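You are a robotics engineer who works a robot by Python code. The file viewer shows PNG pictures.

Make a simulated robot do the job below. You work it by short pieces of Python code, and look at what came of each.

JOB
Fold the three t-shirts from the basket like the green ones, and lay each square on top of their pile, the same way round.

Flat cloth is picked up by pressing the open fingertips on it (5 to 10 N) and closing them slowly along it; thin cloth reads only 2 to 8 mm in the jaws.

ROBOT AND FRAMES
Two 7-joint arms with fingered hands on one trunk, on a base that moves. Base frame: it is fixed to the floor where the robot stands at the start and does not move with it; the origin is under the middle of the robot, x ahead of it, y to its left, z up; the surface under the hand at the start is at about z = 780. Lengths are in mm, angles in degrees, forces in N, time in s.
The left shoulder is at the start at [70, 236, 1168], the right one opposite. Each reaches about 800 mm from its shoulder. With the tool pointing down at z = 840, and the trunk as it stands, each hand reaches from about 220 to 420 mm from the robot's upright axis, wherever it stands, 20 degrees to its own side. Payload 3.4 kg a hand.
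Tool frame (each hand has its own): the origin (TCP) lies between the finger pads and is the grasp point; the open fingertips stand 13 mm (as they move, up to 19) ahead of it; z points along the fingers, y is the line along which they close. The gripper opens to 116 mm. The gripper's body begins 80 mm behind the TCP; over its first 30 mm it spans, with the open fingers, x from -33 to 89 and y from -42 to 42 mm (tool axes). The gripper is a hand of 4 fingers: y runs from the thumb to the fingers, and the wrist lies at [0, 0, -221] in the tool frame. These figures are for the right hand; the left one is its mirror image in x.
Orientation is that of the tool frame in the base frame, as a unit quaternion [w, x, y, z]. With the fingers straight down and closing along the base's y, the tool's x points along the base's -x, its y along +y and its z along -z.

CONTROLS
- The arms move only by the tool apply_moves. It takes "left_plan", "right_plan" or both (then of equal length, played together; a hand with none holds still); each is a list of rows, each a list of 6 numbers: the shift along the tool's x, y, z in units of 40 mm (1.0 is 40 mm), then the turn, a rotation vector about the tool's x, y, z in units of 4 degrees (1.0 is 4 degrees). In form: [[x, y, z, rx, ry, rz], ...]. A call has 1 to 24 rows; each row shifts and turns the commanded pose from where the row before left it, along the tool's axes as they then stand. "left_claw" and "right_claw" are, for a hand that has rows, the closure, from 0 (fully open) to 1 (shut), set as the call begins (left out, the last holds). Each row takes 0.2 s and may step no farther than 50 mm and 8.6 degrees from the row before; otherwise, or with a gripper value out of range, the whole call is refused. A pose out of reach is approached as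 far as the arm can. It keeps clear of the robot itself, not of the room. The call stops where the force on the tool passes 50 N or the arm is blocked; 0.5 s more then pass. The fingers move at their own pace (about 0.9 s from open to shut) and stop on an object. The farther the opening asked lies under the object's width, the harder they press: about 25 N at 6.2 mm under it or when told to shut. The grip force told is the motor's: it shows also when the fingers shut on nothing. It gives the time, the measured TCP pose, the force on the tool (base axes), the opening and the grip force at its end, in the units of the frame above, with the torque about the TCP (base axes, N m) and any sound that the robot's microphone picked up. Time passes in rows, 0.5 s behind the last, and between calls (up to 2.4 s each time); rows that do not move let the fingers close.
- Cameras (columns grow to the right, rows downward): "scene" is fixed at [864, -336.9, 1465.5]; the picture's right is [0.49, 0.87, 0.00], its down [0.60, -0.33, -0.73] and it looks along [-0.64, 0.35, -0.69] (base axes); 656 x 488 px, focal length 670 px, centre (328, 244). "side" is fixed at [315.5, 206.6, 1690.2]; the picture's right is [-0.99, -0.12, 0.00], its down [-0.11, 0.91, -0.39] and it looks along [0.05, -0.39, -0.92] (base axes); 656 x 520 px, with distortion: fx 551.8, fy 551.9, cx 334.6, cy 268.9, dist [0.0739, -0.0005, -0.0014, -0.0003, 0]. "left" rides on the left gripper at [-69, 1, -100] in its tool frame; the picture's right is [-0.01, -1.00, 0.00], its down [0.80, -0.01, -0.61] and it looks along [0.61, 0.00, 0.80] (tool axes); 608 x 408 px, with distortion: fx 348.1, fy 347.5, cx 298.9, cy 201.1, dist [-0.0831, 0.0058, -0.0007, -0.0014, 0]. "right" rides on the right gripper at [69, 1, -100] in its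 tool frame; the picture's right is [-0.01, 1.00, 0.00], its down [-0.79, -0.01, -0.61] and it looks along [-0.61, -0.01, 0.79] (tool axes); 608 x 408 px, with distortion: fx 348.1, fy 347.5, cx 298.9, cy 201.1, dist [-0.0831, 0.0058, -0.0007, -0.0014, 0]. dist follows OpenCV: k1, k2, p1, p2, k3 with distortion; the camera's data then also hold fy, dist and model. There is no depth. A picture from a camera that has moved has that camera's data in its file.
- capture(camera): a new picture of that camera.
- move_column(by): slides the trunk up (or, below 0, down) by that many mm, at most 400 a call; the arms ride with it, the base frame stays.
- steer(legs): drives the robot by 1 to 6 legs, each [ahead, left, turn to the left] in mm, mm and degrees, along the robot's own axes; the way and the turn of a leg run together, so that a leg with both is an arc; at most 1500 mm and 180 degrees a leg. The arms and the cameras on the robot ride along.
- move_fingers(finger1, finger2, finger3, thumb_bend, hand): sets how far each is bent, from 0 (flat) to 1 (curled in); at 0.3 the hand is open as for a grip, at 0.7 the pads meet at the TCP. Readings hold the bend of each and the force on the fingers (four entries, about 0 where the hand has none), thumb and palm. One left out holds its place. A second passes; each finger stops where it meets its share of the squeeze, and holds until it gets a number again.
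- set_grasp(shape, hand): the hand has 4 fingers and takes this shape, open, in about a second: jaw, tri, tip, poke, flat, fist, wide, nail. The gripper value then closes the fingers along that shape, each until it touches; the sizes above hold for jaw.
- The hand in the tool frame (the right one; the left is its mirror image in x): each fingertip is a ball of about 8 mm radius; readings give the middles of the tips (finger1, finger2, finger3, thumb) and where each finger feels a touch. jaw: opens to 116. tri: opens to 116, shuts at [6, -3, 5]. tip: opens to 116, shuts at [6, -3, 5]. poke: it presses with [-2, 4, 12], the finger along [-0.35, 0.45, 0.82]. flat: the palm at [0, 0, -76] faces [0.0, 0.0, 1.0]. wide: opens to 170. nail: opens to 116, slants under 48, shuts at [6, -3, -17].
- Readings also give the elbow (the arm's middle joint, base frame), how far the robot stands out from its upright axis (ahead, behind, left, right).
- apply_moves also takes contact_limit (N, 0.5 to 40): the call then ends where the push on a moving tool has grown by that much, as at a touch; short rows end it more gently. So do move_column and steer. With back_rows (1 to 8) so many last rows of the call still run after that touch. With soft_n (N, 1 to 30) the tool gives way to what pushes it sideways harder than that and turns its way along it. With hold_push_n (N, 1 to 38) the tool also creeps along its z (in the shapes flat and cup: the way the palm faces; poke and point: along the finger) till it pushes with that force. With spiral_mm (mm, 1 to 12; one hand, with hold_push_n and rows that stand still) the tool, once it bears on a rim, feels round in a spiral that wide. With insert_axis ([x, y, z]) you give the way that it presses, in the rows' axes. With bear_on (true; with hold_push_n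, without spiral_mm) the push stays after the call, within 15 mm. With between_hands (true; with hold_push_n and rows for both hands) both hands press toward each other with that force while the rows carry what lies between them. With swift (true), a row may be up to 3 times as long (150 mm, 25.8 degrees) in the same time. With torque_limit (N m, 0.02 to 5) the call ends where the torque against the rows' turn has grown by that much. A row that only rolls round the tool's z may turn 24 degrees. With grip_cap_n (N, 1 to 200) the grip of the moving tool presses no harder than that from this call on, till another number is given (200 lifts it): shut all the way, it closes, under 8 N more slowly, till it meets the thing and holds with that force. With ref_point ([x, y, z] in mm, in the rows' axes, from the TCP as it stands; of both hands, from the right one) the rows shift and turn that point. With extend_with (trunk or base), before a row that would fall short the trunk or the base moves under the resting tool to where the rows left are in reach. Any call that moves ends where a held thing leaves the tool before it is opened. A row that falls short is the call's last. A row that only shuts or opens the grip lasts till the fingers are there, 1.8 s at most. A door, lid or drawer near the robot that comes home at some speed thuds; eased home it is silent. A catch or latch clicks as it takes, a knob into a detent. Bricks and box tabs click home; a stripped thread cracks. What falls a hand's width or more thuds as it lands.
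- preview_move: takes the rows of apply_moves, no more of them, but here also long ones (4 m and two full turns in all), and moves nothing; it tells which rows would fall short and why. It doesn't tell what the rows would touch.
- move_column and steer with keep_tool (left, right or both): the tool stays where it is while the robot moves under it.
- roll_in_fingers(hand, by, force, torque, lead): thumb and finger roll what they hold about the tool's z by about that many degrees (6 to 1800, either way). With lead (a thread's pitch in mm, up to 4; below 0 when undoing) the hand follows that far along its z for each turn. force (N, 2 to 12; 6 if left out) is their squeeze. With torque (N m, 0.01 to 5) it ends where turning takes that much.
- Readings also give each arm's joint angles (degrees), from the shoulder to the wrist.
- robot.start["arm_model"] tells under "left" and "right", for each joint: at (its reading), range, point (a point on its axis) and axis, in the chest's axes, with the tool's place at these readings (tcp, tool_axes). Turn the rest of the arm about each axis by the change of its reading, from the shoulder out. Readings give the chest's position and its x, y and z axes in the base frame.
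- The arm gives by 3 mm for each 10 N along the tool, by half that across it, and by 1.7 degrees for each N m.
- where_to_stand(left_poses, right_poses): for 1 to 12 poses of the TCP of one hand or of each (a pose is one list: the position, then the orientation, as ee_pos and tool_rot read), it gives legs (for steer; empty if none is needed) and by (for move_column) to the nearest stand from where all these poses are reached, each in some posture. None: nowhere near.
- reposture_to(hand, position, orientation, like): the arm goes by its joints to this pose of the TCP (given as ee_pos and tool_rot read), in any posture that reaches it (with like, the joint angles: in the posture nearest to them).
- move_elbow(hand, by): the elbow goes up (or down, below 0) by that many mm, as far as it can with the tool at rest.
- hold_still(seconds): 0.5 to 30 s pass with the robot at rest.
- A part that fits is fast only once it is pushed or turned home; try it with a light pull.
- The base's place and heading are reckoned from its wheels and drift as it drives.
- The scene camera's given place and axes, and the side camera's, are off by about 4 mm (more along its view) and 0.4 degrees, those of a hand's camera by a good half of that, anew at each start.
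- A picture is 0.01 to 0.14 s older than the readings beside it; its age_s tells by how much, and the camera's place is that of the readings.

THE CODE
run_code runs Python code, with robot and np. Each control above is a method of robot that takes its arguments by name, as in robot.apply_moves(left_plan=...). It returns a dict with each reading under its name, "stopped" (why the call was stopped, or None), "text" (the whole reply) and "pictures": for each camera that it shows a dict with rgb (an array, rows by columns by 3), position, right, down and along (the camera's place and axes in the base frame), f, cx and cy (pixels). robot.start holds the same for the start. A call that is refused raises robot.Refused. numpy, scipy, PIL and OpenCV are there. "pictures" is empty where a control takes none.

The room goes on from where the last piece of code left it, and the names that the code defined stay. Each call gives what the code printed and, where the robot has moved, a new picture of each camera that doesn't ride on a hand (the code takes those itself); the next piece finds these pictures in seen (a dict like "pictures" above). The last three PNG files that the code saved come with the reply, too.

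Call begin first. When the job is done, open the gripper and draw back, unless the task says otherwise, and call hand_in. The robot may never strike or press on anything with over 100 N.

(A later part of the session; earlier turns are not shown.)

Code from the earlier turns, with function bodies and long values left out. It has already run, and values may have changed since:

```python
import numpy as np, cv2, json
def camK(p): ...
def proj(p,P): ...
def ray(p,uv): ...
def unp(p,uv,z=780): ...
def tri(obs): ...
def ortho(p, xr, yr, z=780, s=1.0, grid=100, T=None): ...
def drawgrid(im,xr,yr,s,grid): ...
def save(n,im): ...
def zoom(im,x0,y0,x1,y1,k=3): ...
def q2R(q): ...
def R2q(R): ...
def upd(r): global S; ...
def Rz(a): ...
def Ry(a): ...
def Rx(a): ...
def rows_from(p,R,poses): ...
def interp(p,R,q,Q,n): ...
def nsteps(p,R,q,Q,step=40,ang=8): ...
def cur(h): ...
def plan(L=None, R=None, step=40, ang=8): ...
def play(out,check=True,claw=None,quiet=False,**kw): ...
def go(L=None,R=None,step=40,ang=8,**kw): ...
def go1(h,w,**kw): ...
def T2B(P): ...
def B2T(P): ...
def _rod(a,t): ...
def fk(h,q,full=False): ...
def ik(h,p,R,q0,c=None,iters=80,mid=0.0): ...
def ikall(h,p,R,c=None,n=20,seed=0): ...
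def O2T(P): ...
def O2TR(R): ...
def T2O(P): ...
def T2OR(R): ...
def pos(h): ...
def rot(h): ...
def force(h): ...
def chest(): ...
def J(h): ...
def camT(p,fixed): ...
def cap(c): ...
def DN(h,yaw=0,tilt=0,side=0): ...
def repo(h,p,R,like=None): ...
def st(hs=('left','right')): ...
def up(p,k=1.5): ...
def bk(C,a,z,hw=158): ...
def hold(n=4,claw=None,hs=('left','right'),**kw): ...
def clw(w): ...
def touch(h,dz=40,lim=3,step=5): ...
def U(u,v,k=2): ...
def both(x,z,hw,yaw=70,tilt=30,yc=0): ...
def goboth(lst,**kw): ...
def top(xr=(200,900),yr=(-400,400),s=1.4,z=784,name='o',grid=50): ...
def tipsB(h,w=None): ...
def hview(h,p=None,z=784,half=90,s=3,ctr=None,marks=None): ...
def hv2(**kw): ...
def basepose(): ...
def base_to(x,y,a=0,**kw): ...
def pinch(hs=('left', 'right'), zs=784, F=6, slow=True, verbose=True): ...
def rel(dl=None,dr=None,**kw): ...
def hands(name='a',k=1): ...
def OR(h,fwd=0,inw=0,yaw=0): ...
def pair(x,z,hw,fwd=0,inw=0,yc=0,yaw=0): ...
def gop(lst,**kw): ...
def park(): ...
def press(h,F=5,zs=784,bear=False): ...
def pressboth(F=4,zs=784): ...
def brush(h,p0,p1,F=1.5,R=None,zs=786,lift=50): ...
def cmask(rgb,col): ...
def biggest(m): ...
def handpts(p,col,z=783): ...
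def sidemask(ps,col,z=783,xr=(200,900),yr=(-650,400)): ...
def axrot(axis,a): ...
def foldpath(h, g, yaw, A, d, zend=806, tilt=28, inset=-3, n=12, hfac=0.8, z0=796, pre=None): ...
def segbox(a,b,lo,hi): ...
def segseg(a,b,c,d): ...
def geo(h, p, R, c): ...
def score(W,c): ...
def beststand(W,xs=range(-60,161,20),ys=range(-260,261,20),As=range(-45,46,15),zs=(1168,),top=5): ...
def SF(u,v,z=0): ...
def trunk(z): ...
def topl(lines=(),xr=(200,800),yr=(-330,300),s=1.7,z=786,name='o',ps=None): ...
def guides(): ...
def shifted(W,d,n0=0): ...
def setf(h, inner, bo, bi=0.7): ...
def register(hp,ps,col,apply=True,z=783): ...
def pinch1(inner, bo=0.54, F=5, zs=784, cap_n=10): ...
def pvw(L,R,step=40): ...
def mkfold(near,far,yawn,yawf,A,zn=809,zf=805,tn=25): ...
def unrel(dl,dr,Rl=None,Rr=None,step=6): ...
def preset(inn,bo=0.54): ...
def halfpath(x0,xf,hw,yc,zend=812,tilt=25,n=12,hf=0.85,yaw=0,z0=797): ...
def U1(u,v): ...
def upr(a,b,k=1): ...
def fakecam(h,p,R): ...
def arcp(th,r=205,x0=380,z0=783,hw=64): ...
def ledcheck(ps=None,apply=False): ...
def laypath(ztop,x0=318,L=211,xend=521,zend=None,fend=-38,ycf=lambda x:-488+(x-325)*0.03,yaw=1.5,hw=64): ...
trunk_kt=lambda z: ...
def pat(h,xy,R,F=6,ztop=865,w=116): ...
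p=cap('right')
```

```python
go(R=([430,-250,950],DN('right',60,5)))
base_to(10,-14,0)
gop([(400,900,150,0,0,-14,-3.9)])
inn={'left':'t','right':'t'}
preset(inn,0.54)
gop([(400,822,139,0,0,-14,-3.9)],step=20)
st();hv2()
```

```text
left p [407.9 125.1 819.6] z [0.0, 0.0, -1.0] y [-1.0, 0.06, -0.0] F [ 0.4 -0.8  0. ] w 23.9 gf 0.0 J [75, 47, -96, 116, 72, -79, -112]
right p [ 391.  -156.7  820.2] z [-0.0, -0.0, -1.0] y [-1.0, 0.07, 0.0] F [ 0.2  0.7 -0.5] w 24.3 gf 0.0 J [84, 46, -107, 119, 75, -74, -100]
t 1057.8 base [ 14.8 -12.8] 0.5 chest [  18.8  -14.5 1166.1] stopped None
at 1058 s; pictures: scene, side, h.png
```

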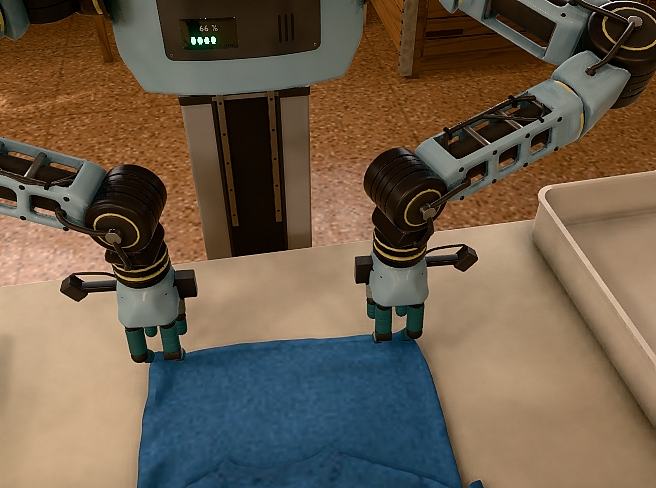

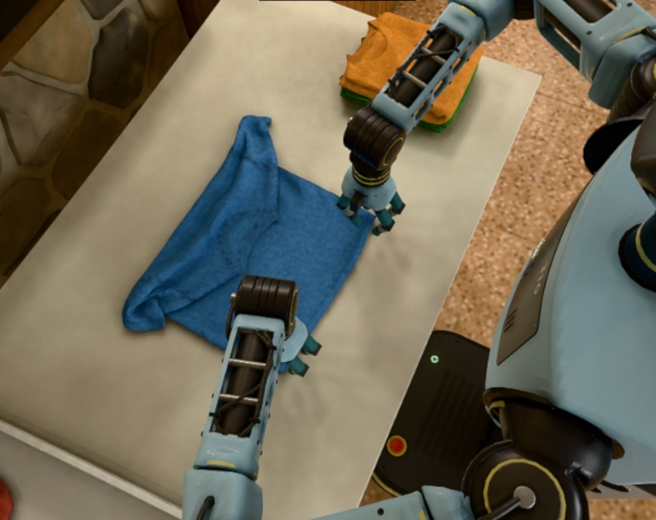

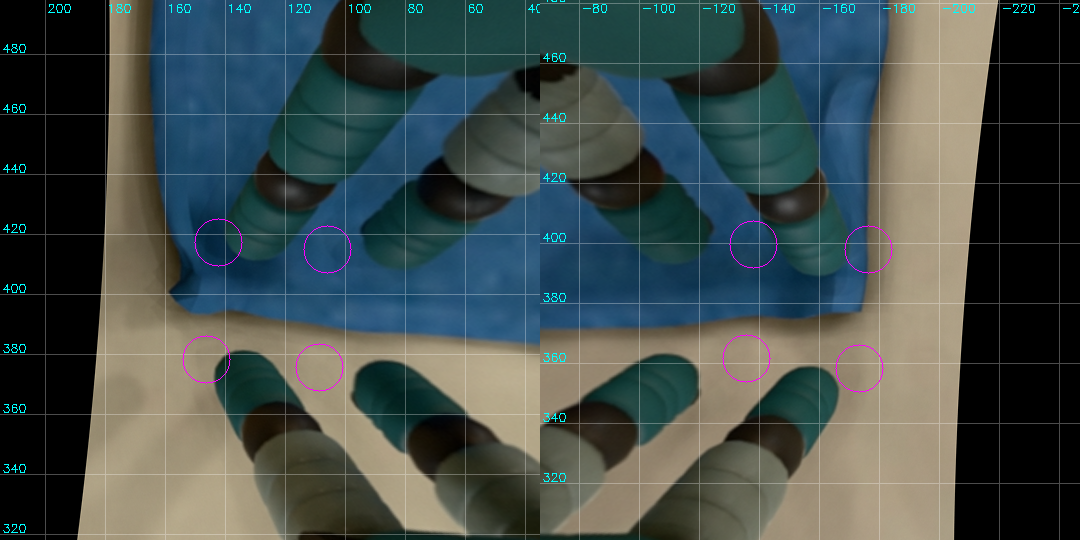

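```python
rel([4,-1,0],[4,16,0])
pinch1(inn,F=7)
rel([0,0,40],[0,0,40],step=10)
st();hands('a')
```

```text
pressed {'left': (795.6, 6.2), 'right': (795.7, 6.5)} {'left': (0.1, [413.6, 125.1, 796.3]), 'right': (0.0, [394.7, -137.5, 796.5])}
left p [411.3 127.1 831.8] z [0.0, 0.0, -1.0] y [-1.0, 0.07, -0.0] F [-0.6  0.3 -0.5] w 0.1 gf 10.1 J [75, 47, -94, 116, 74, -81, -113]
right p [ 394.5 -140.3  834.1] z [-0.0, -0.0, -1.0] y [-1.0, 0.06, 0.0] F [ 0.1 -0.1 -0.5] w 0.0 gf 10.5 J [84, 43, -104, 118, 77, -76, -100]
t 1067.1 base [ 14.7 -12.9] 0.5 chest [  17.3  -15.4 1164.8] stopped None
at 1067 s; pictures: scene, side, a.png
```

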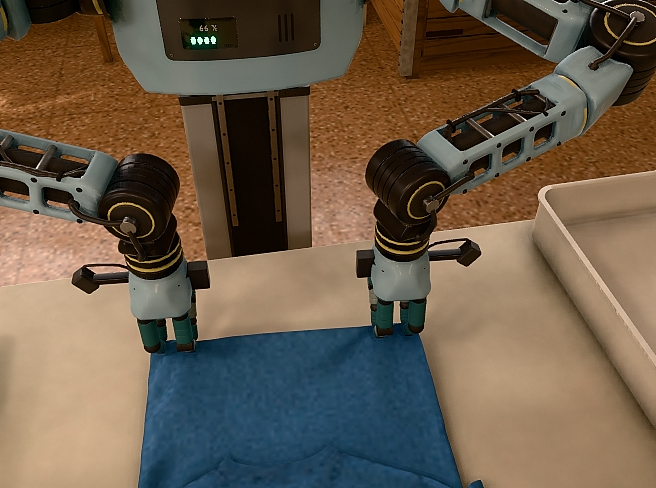

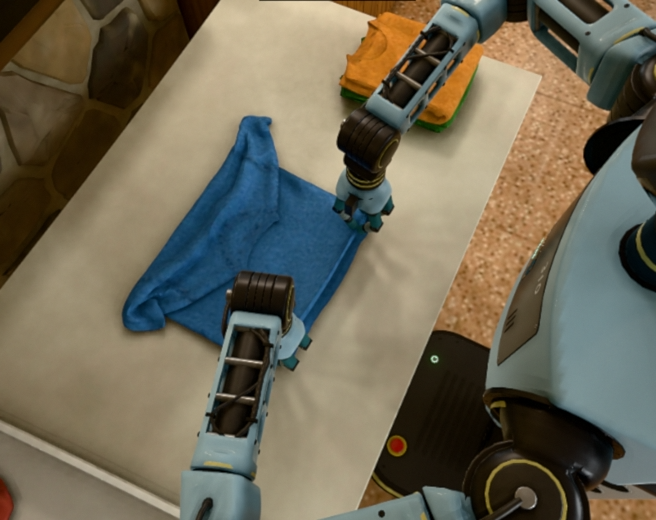

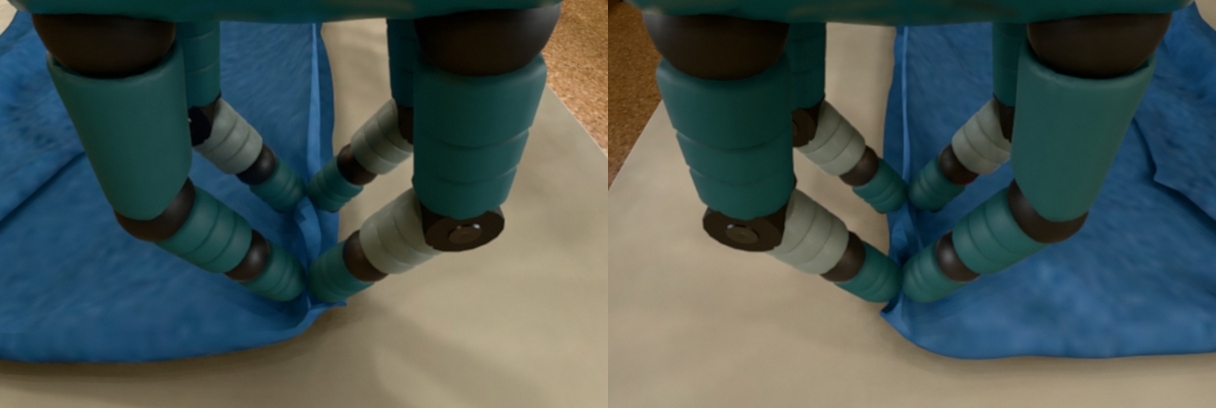

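```python
gop([(430,950,134,8,0,-10,-2),(470,1100,134,25,0,-15,0),(490,1250,135,42,-3,-20,0),(490,1330,136,50,-5,-20,0)],step=25,contact_limit=15)
hold(5)
st()
```

```text
left p [ 490.5  118.8 1330.5] z [0.76, 0.09, -0.64] y [-0.64, 0.0, -0.77] F [ 0.5 -0.8 -0.8] w 0.1 gf 10.0 J [133, 37, -78, 103, 84, -104, -115]
right p [ 489.1 -155.6 1328.1] z [0.77, -0.09, -0.64] y [-0.64, 0.0, -0.77] F [ 0.2  0.8 -0.3] w 0.0 gf 9.8 J [132, 37, -77, 104, 83, -103, -115]
t 1092.3 base [ 14.7 -12.9] 0.5 chest [  17.5  -14.7 1163.4] stopped None
at 1092 s; pictures: scene, side
```

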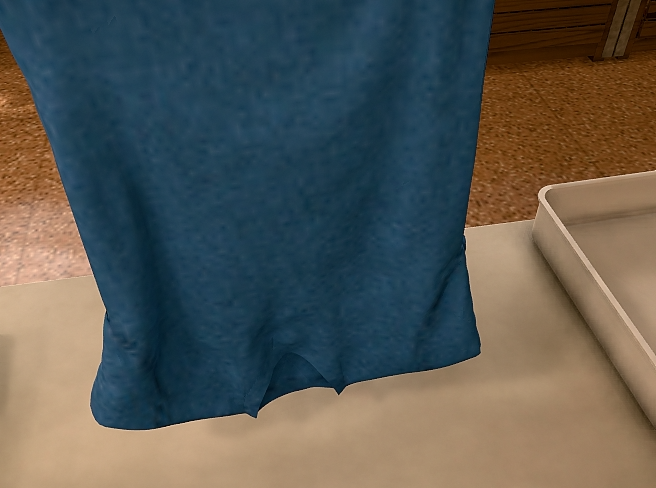

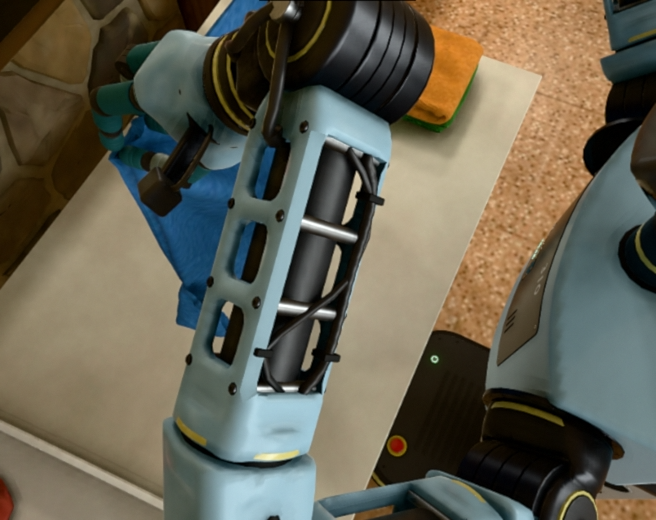

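```python
base_to(-190,-40,0)
yc=-47
gop([(255,1320,136,48,-5,yc),(235,1275,136,44,-4,yc),(250,1240,136,42,-3,yc),(310,1185,136,38,0,yc),(400,1105,136,35,0,yc)],step=20,contact_limit=15)
st()
```

```text
left p [ 398.2   88.5 1105. ] z [0.58, -0.0, -0.82] y [-0.82, -0.0, -0.58] F [ 0.2 -0.4  0.3] w 0.1 gf 10.3 J [112, 39, -96, 100, 77, -79, -117]
right p [ 399.1 -182.5 1106.7] z [0.57, 0.0, -0.82] y [-0.82, -0.0, -0.57] F [-0.4 -0.2 -0.7] w 0.0 gf 10.1 J [109, 38, -91, 98, 76, -80, -120]
t 1110.7 base [-187.9  -41.6] 0.1 chest [-186.3  -40.8 1163.1] stopped None
at 1111 s; pictures: scene, side
```

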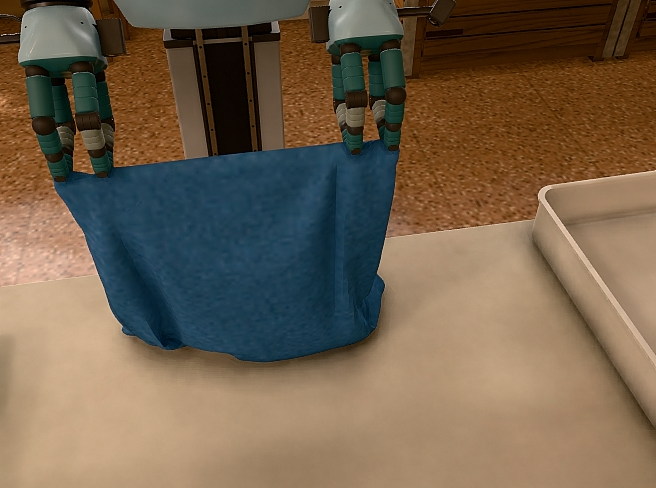

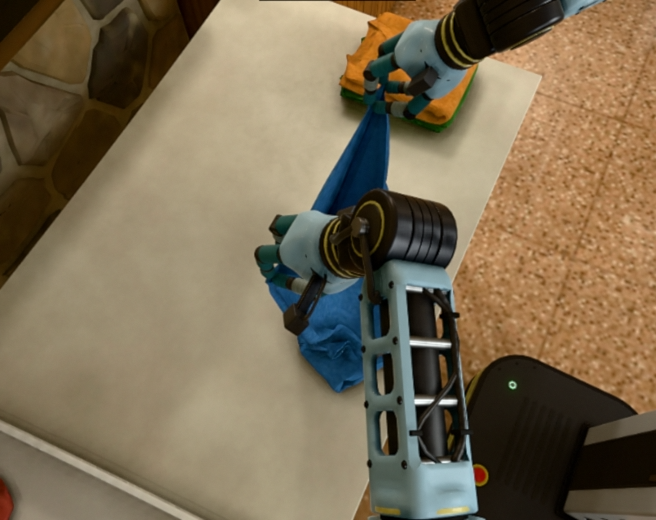

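```python
base_to(0,-47,0,keep_tool='both')
gop([(490,1020,136,28,0,yc),(570,945,136,22,0,yc)],step=20,contact_limit=15)
base_to(150,-47,0,keep_tool='both')
gop([(650,870,136,18,0,yc),(720,822,136,15,0,yc),(745,808,136,12,0,yc)],step=20,contact_limit=15)
st()
top()
```

```text
left p [741.2  90.  808.8] z [0.21, 0.0, -0.98] y [-0.98, 0.0, -0.21] F [ 0.  -0.4  0. ] w 0.1 gf 10.2 J [83, 25, -106, 72, 80, -62, -128]
right p [ 745.3 -182.6  808.6] z [0.21, 0.0, -0.98] y [-0.98, -0.0, -0.21] F [-1.2 -0.2 -1.2] w 0.0 gf 9.7 J [80, 26, -100, 72, 75, -65, -129]
t 1140.7 base [154.5 -42.6] 1.1 chest [ 157.9  -45.5 1168. ] stopped None
at 1141 s; pictures: scene, side, o.png
```

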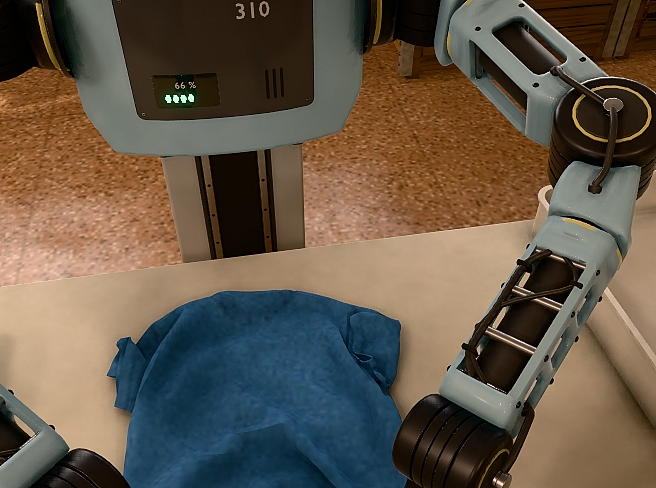

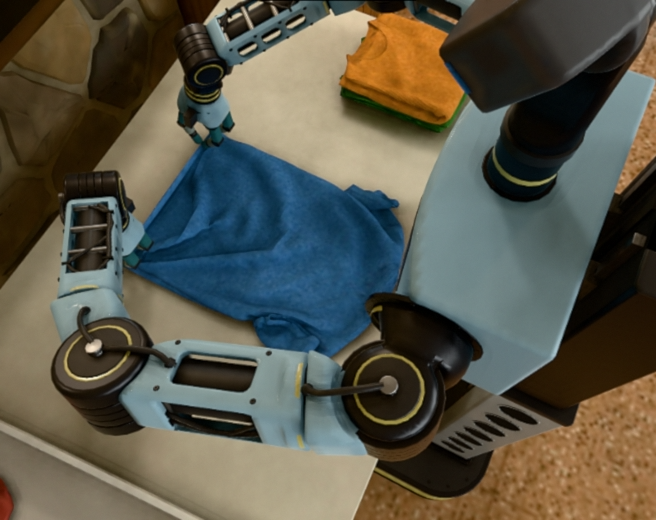

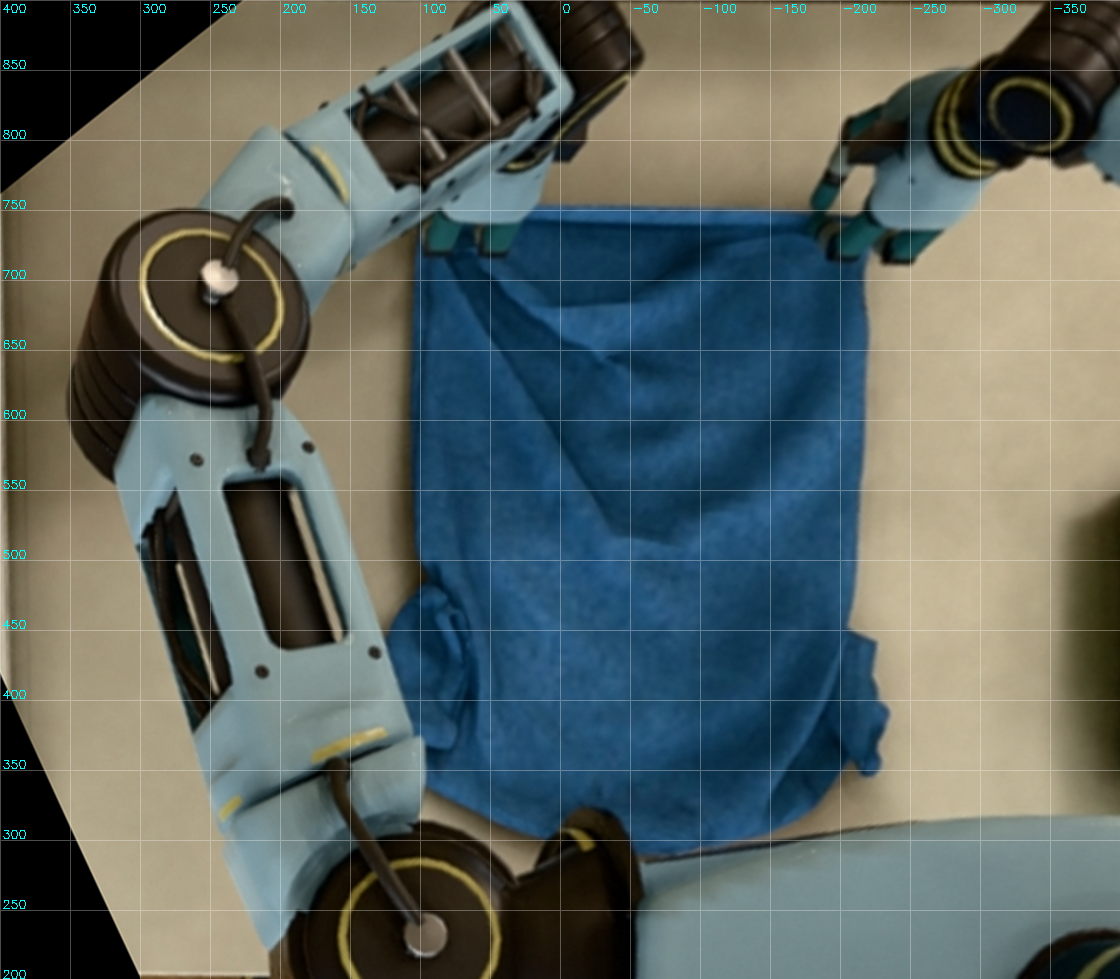

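```python
a0=cap('scene')
gop([(770,806,136,20,0,yc),(800,806,136,28,0,yc)],step=10,contact_limit=15)
a=cap('scene');save('a',np.vstack([zoom(a0['rgb'],80,270,440,450,3),zoom(a['rgb'],80,270,440,488,3)]))
st()
top()
```

```text
left p [802.4  85.4 804.8] z [0.47, 0.0, -0.88] y [-0.88, -0.0, -0.47] F [ 1.6 -1.2  0.1] w 0.1 gf 10.4 J [82, 22, -109, 68, 65, -50, -119]
right p [ 797.8 -182.6  805.9] z [0.46, 0.0, -0.89] y [-0.89, 0.0, -0.46] F [0.1 0.2 0.1] w 0.0 gf 10.2 J [80, 25, -104, 70, 61, -52, -120]
t 1145.0 base [154.5 -42.6] 1.1 chest [ 157.6  -45.6 1165.8] stopped None
at 1146 s; pictures: scene, side, a.png, o.png
```

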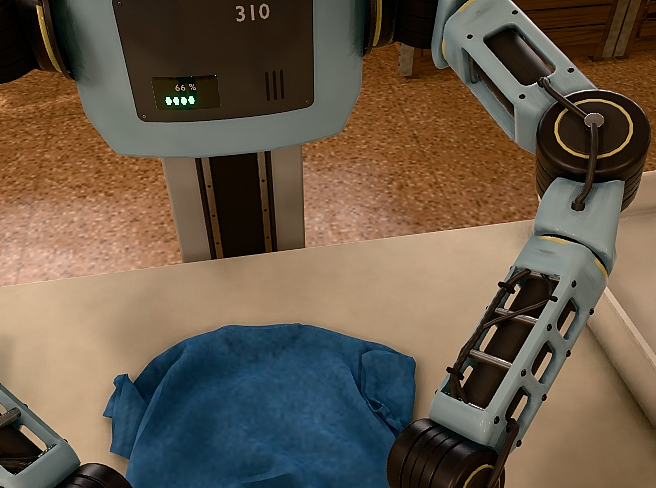

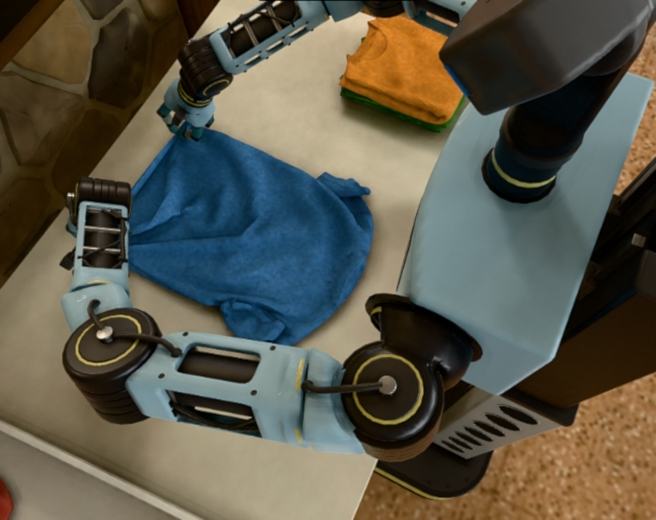

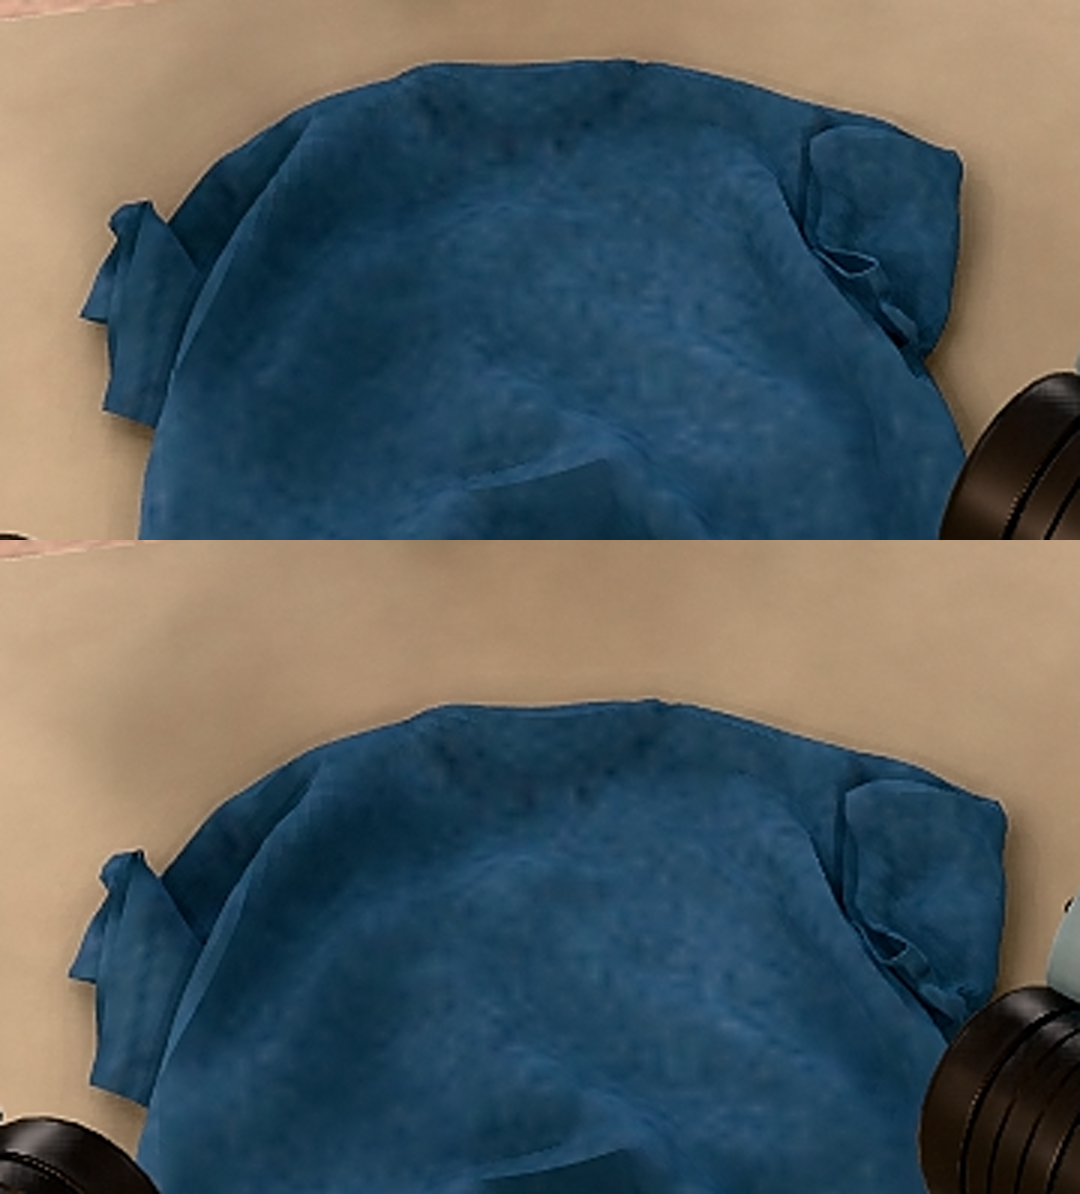

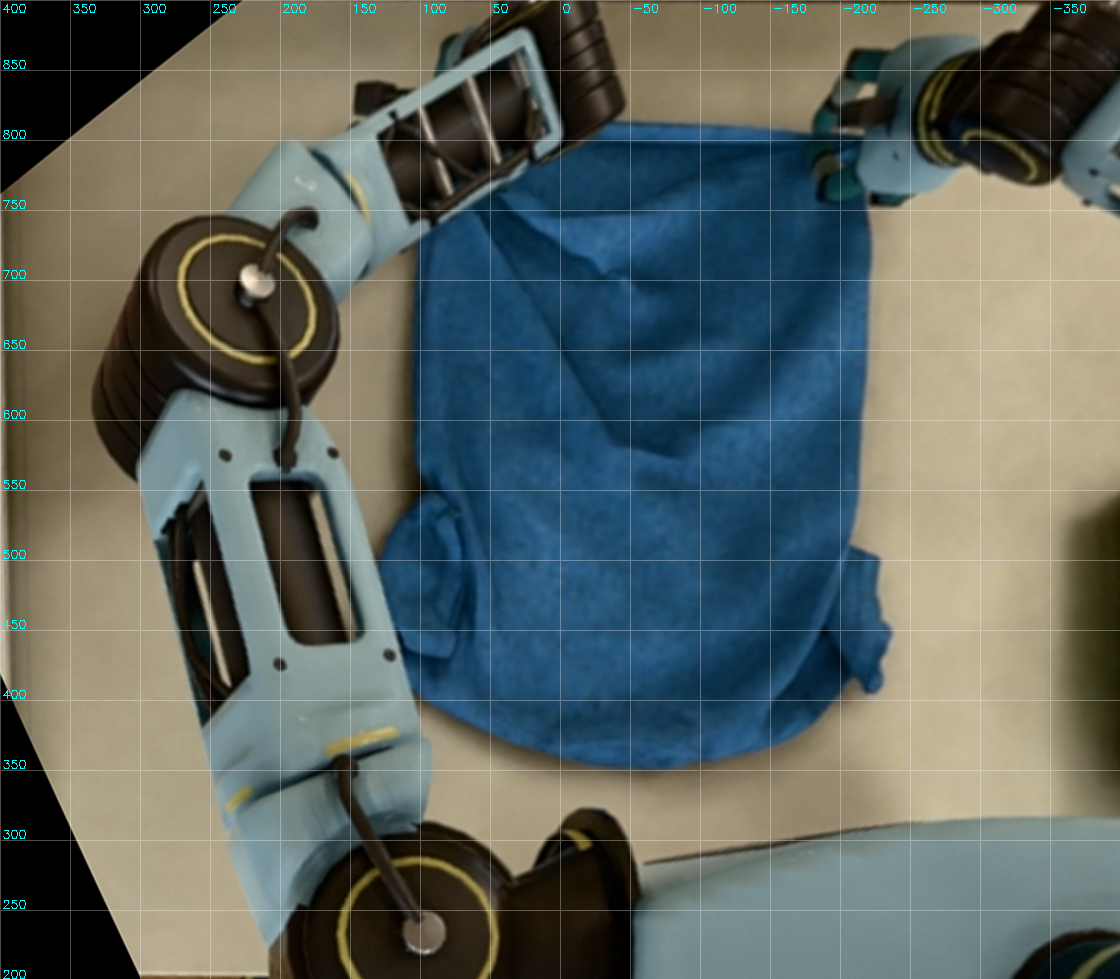

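```python
for h in ('left','right'): setf(h,'t',0.6)
unrel([20,0,4],[20,0,4])
rel([0,0,50],[0,0,50],step=15,quiet=True)
gop([(650,950,220,10,0,yc)])
base_to(20,-47,0)
park()
ps=top(xr=(200,900),yr=(-350,300),s=1.5)
```

```text
at 1160 s; pictures: scene, side, o.png
```

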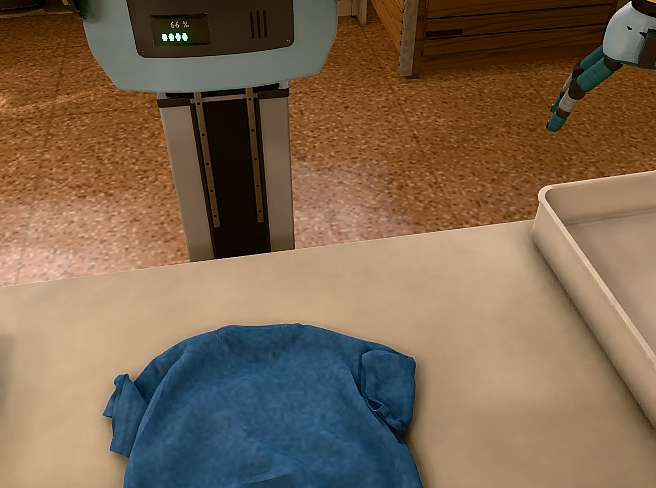

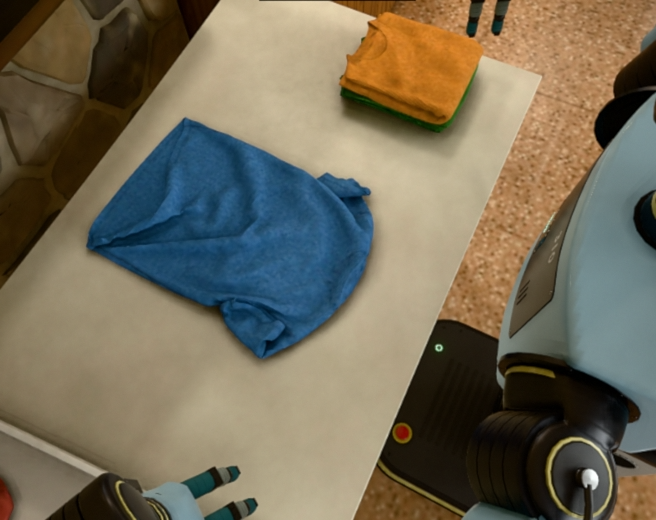

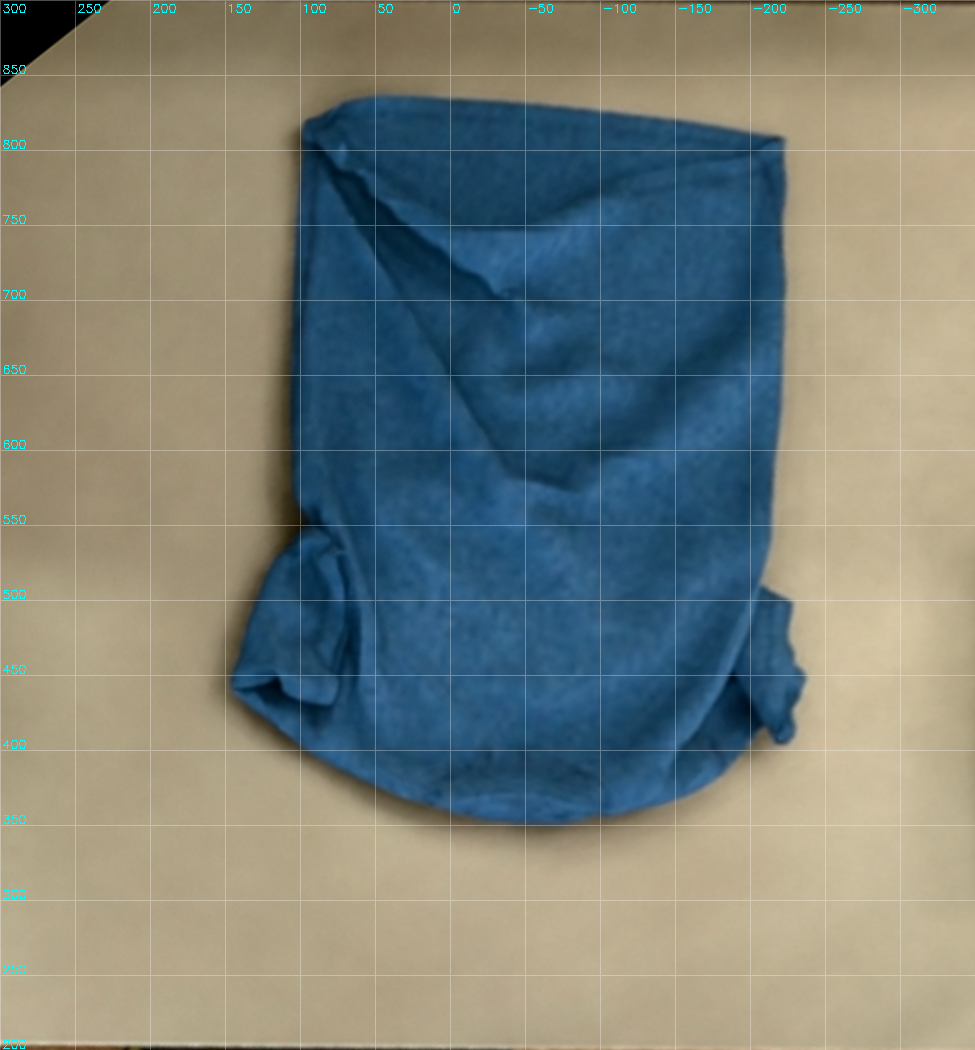

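```python
base_to(80,-47,0)
gop([(480,890,185,0,0,yc)],claw=0)
a,b=hands('a')
save('h',np.hstack([hview('left',a,half=110,s=3,ctr=(480,100),marks=[],z=790),hview('right',b,half=110,s=3,ctr=(460,-200),marks=[],z=790)]))
save('b',np.vstack([up(a,1.6),up(b,1.6)]))
```

```text
at 1164 s; pictures: scene, side, a.png, h.png, b.png
```

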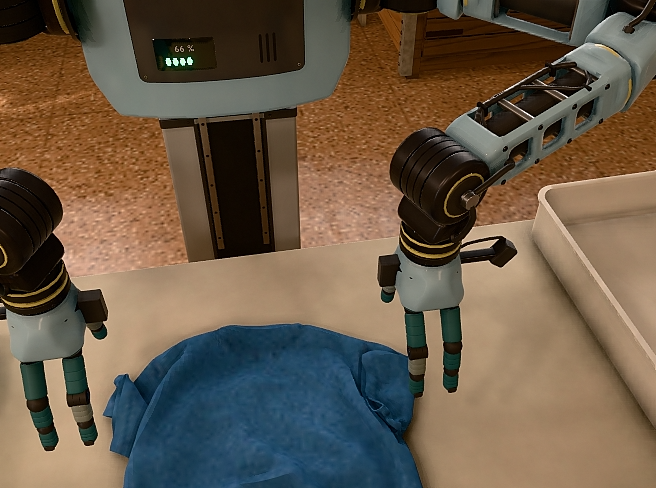

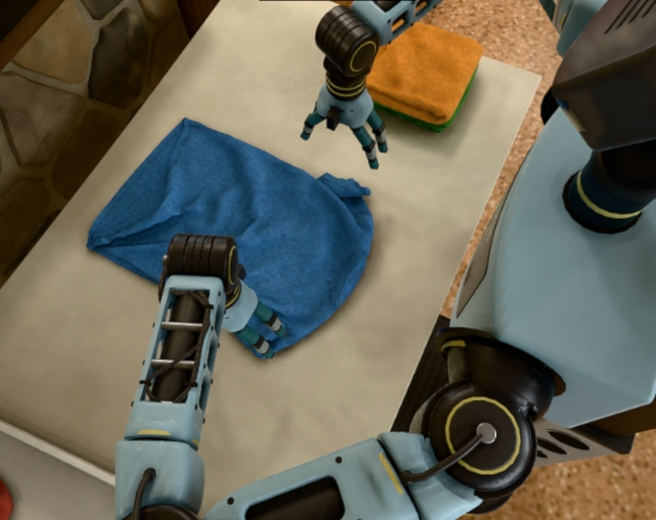

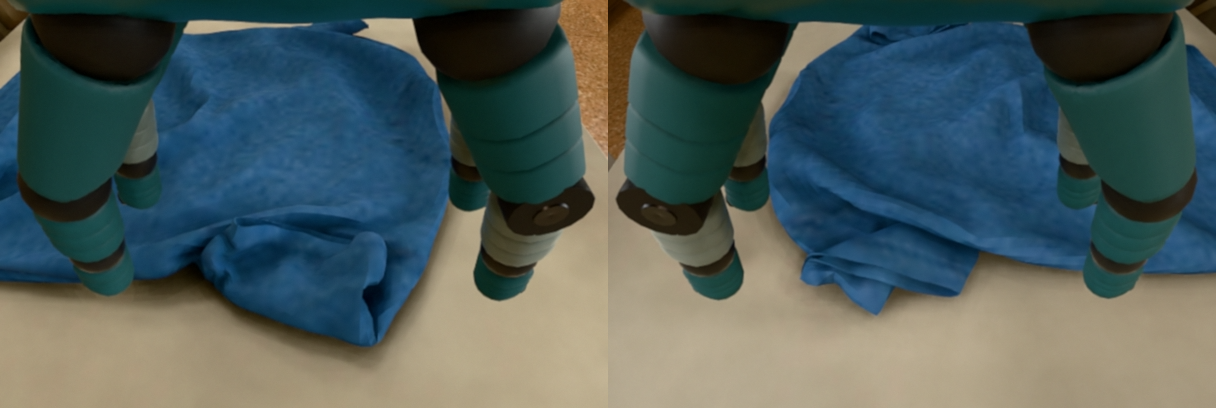

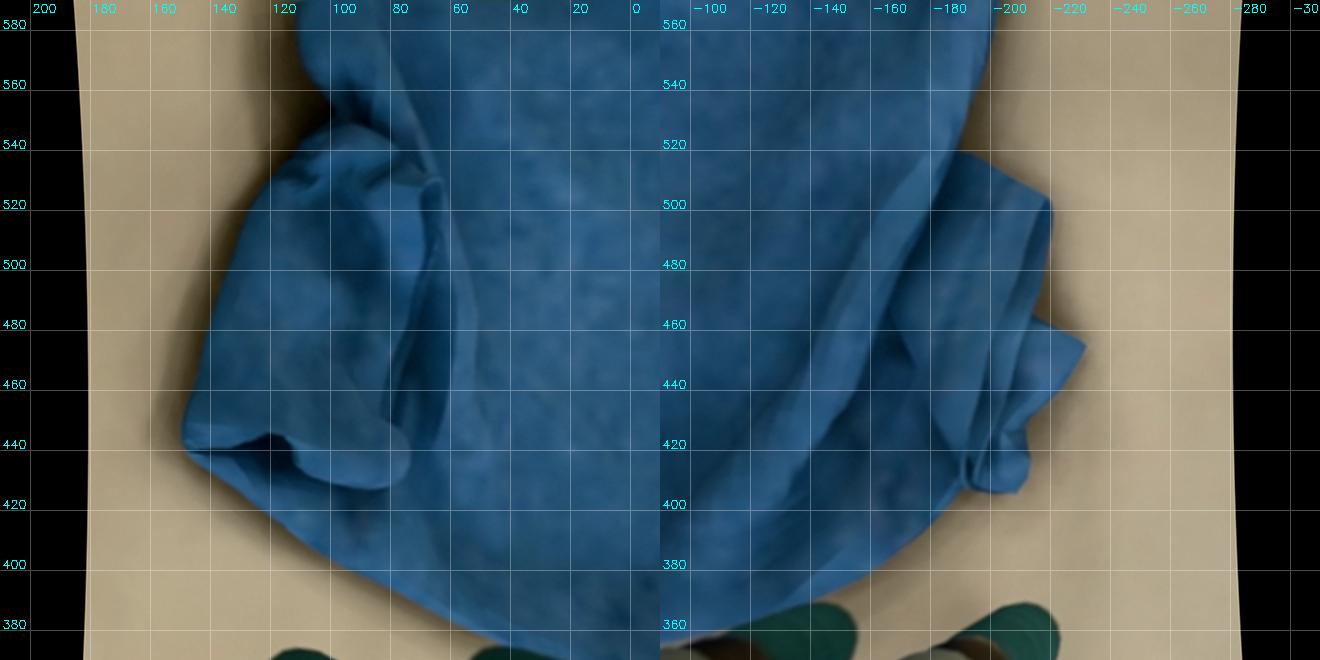

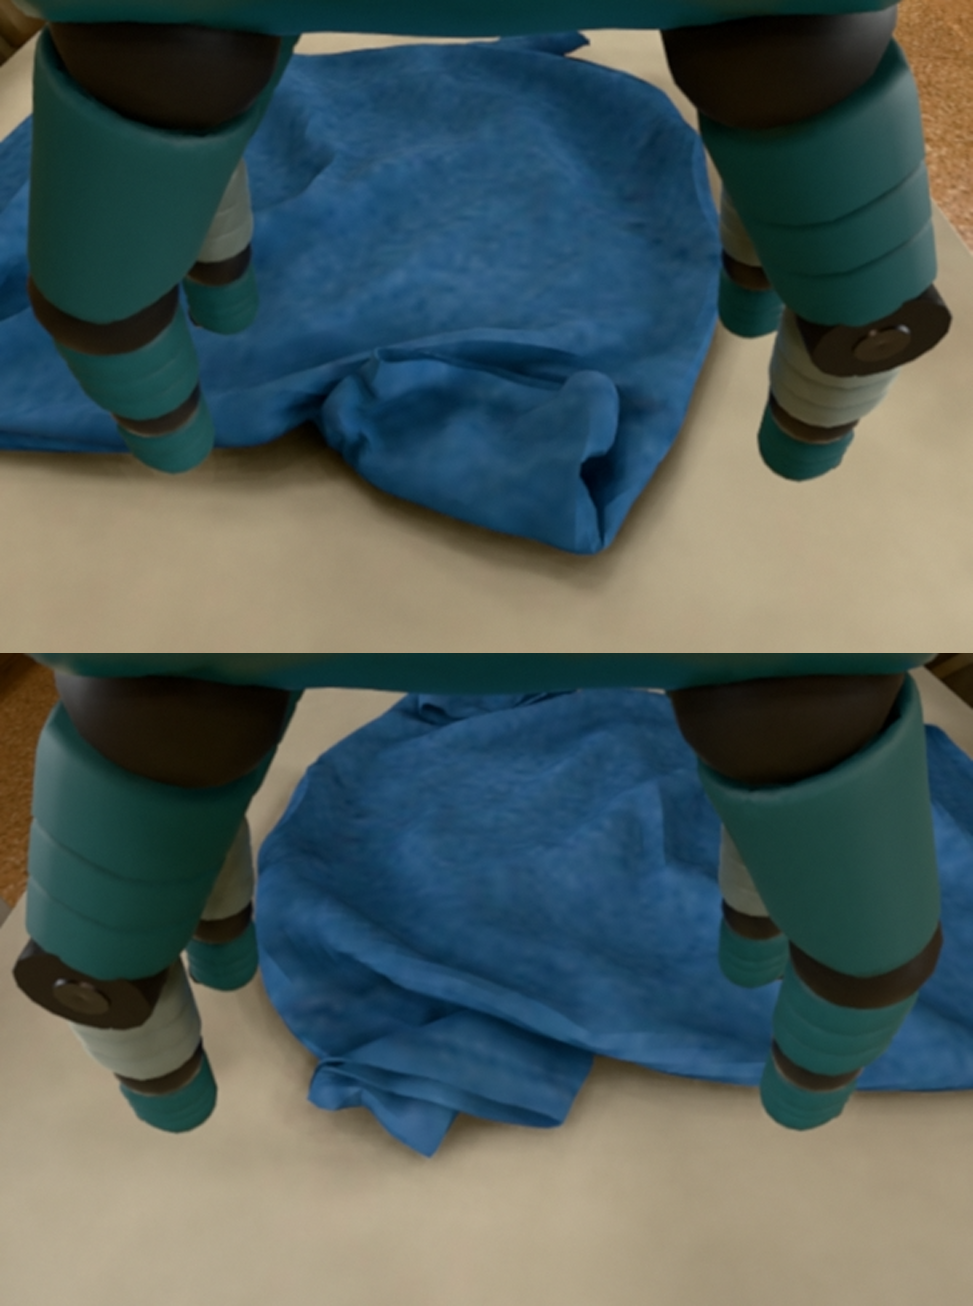

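```python
a0,b0=a,b
go(L=([400,85,860],DN('left',0,0)),R=([400,-205,860],DN('right',0,0)))
a,b=cap('left'),cap('right')
save('a',np.vstack([up(a,2)[200:],up(a0,2)[200:]]))
save('b',up(b,2))
```

```text
at 1167 s; pictures: scene, side, a.png, b.png
```

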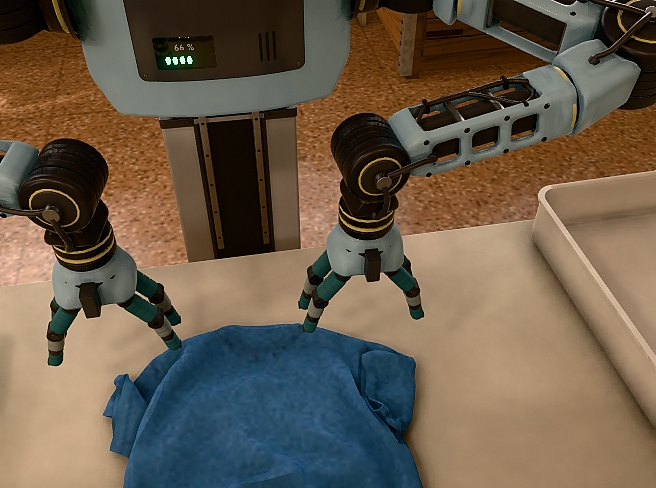

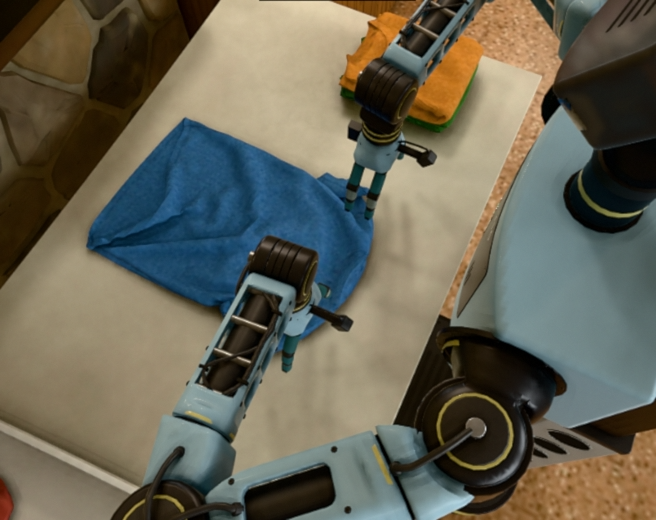

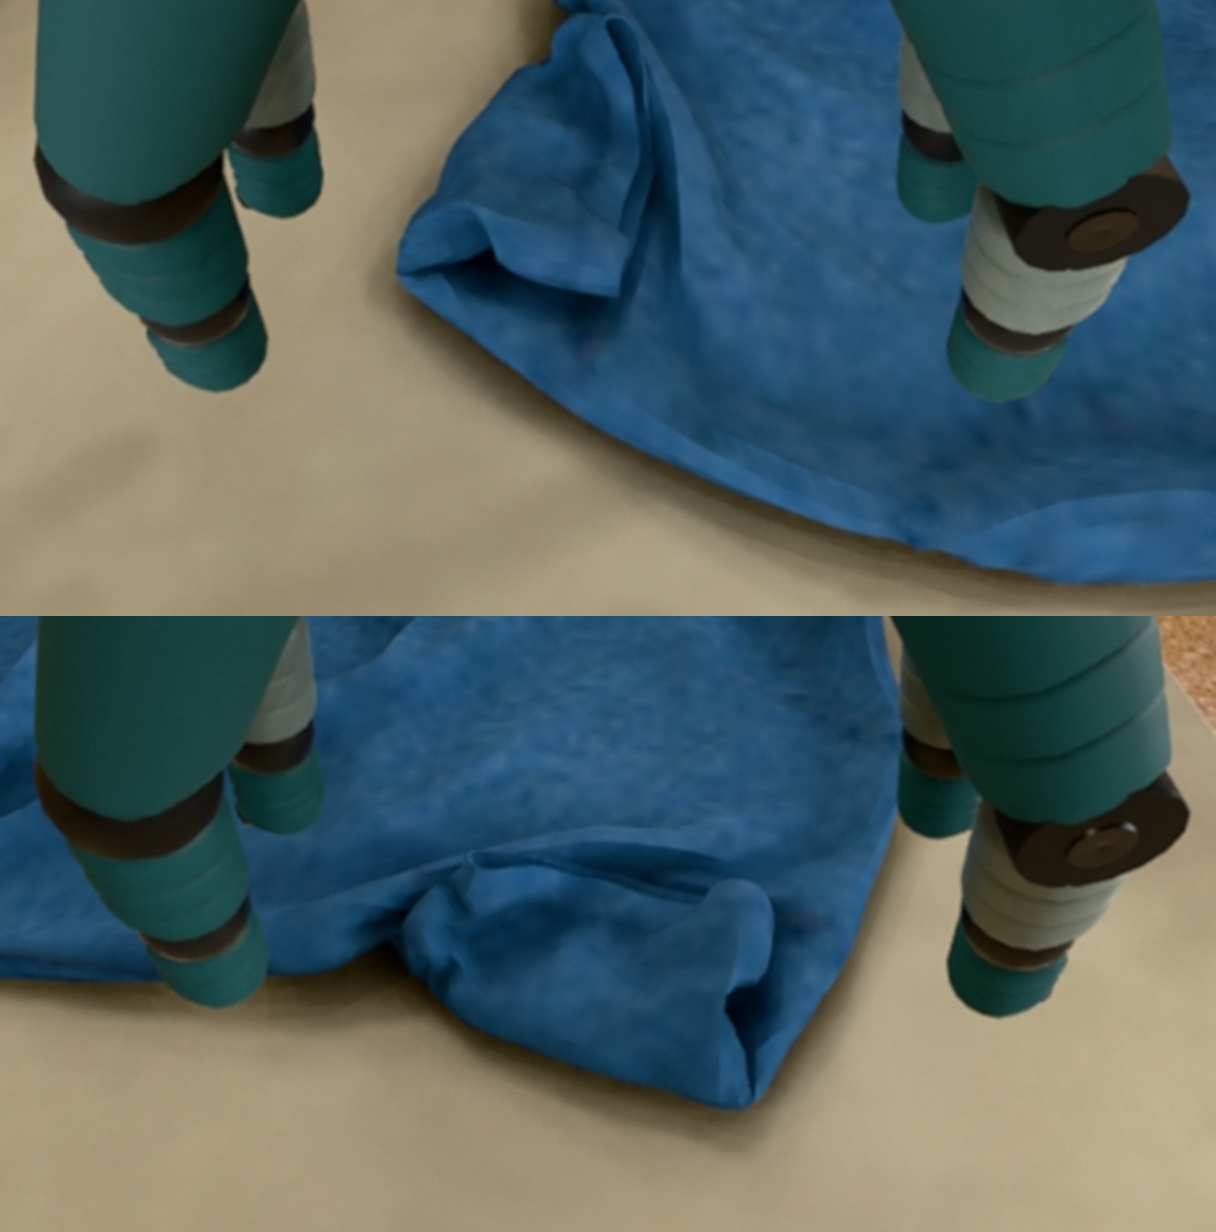

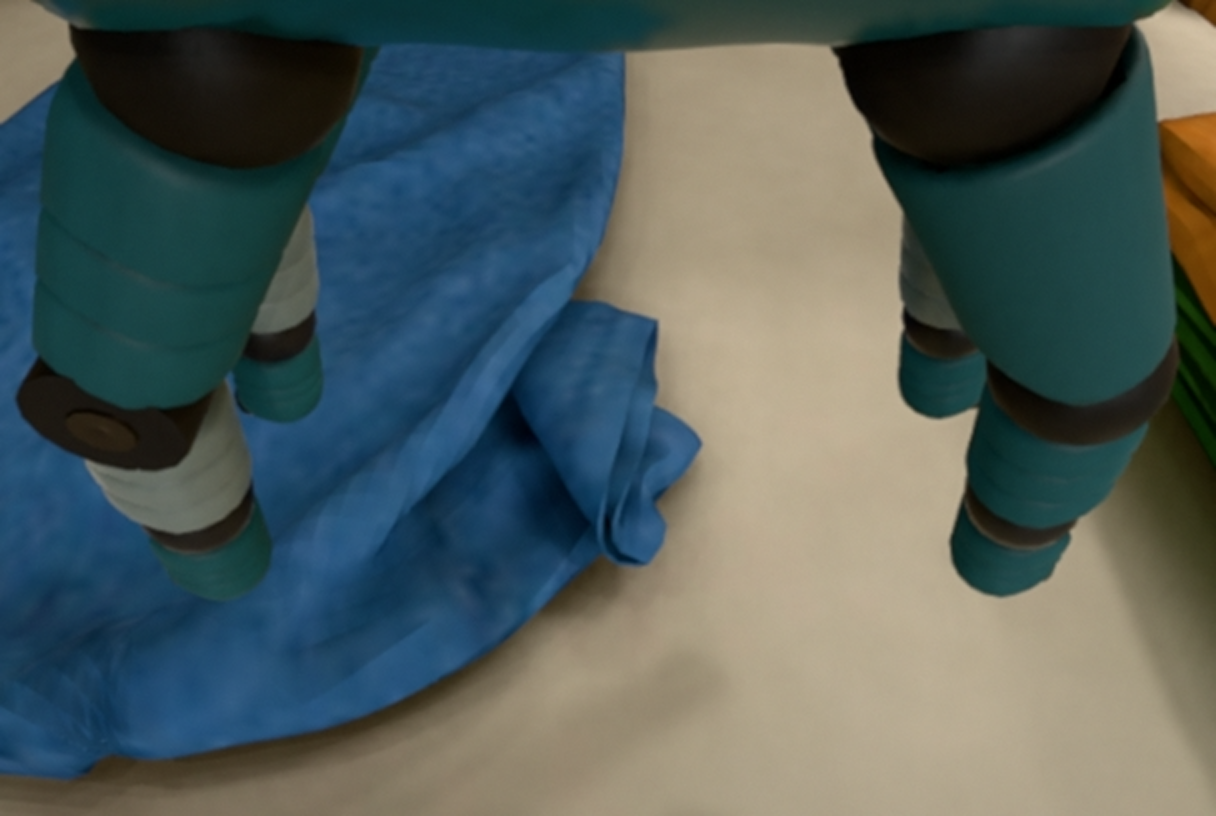

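```python
f=lambda u,v:U(u,v+200); g=lambda u,v:U(u,v-616+200)
print(tri([(a,f(612,16)),(a0,g(470,853))]))
print(tri([(a,f(400,272)),(a0,g(752,1105))]))
print(tri([(a,f(492,252)),(a0,g(728,998))]))
print(tri([(a,f(625,238)),(a0,g(715,892))]),tri([(a,f(618,296)),(a0,g(760,888))]))
print(tri([(b,U(702,443)),(b0,U(430,1157-653,1.6))]),tri([(b,U(657,320)),(b0,U(560,1127-653,1.6))]),tri([(b,U(630,565)),(b0,U(310,1100-653,1.6))]))
```

```text
(array([520. ,  89.3, 823.4]), [2.2, 2.2])
(array([439.9, 150.3, 792.6]), [1.1, 1.1])
(array([444.3, 122.3, 798.3]), [2.3, 2.3])
(array([446.9,  85.8, 800.3]), [0.7, 0.7]) (array([430.7,  85.8, 798.9]), [3.3, 3.3])
(array([ 454.8, -230.8,  787. ]), [0.1, 0.1]) (array([ 504. , -219.5,  789.7]), [1.1, 1.1]) (array([ 409.5, -209.6,  794.9]), [2.0, 2.0])
at 1167 s; pictures: none, as the robot has not moved
```

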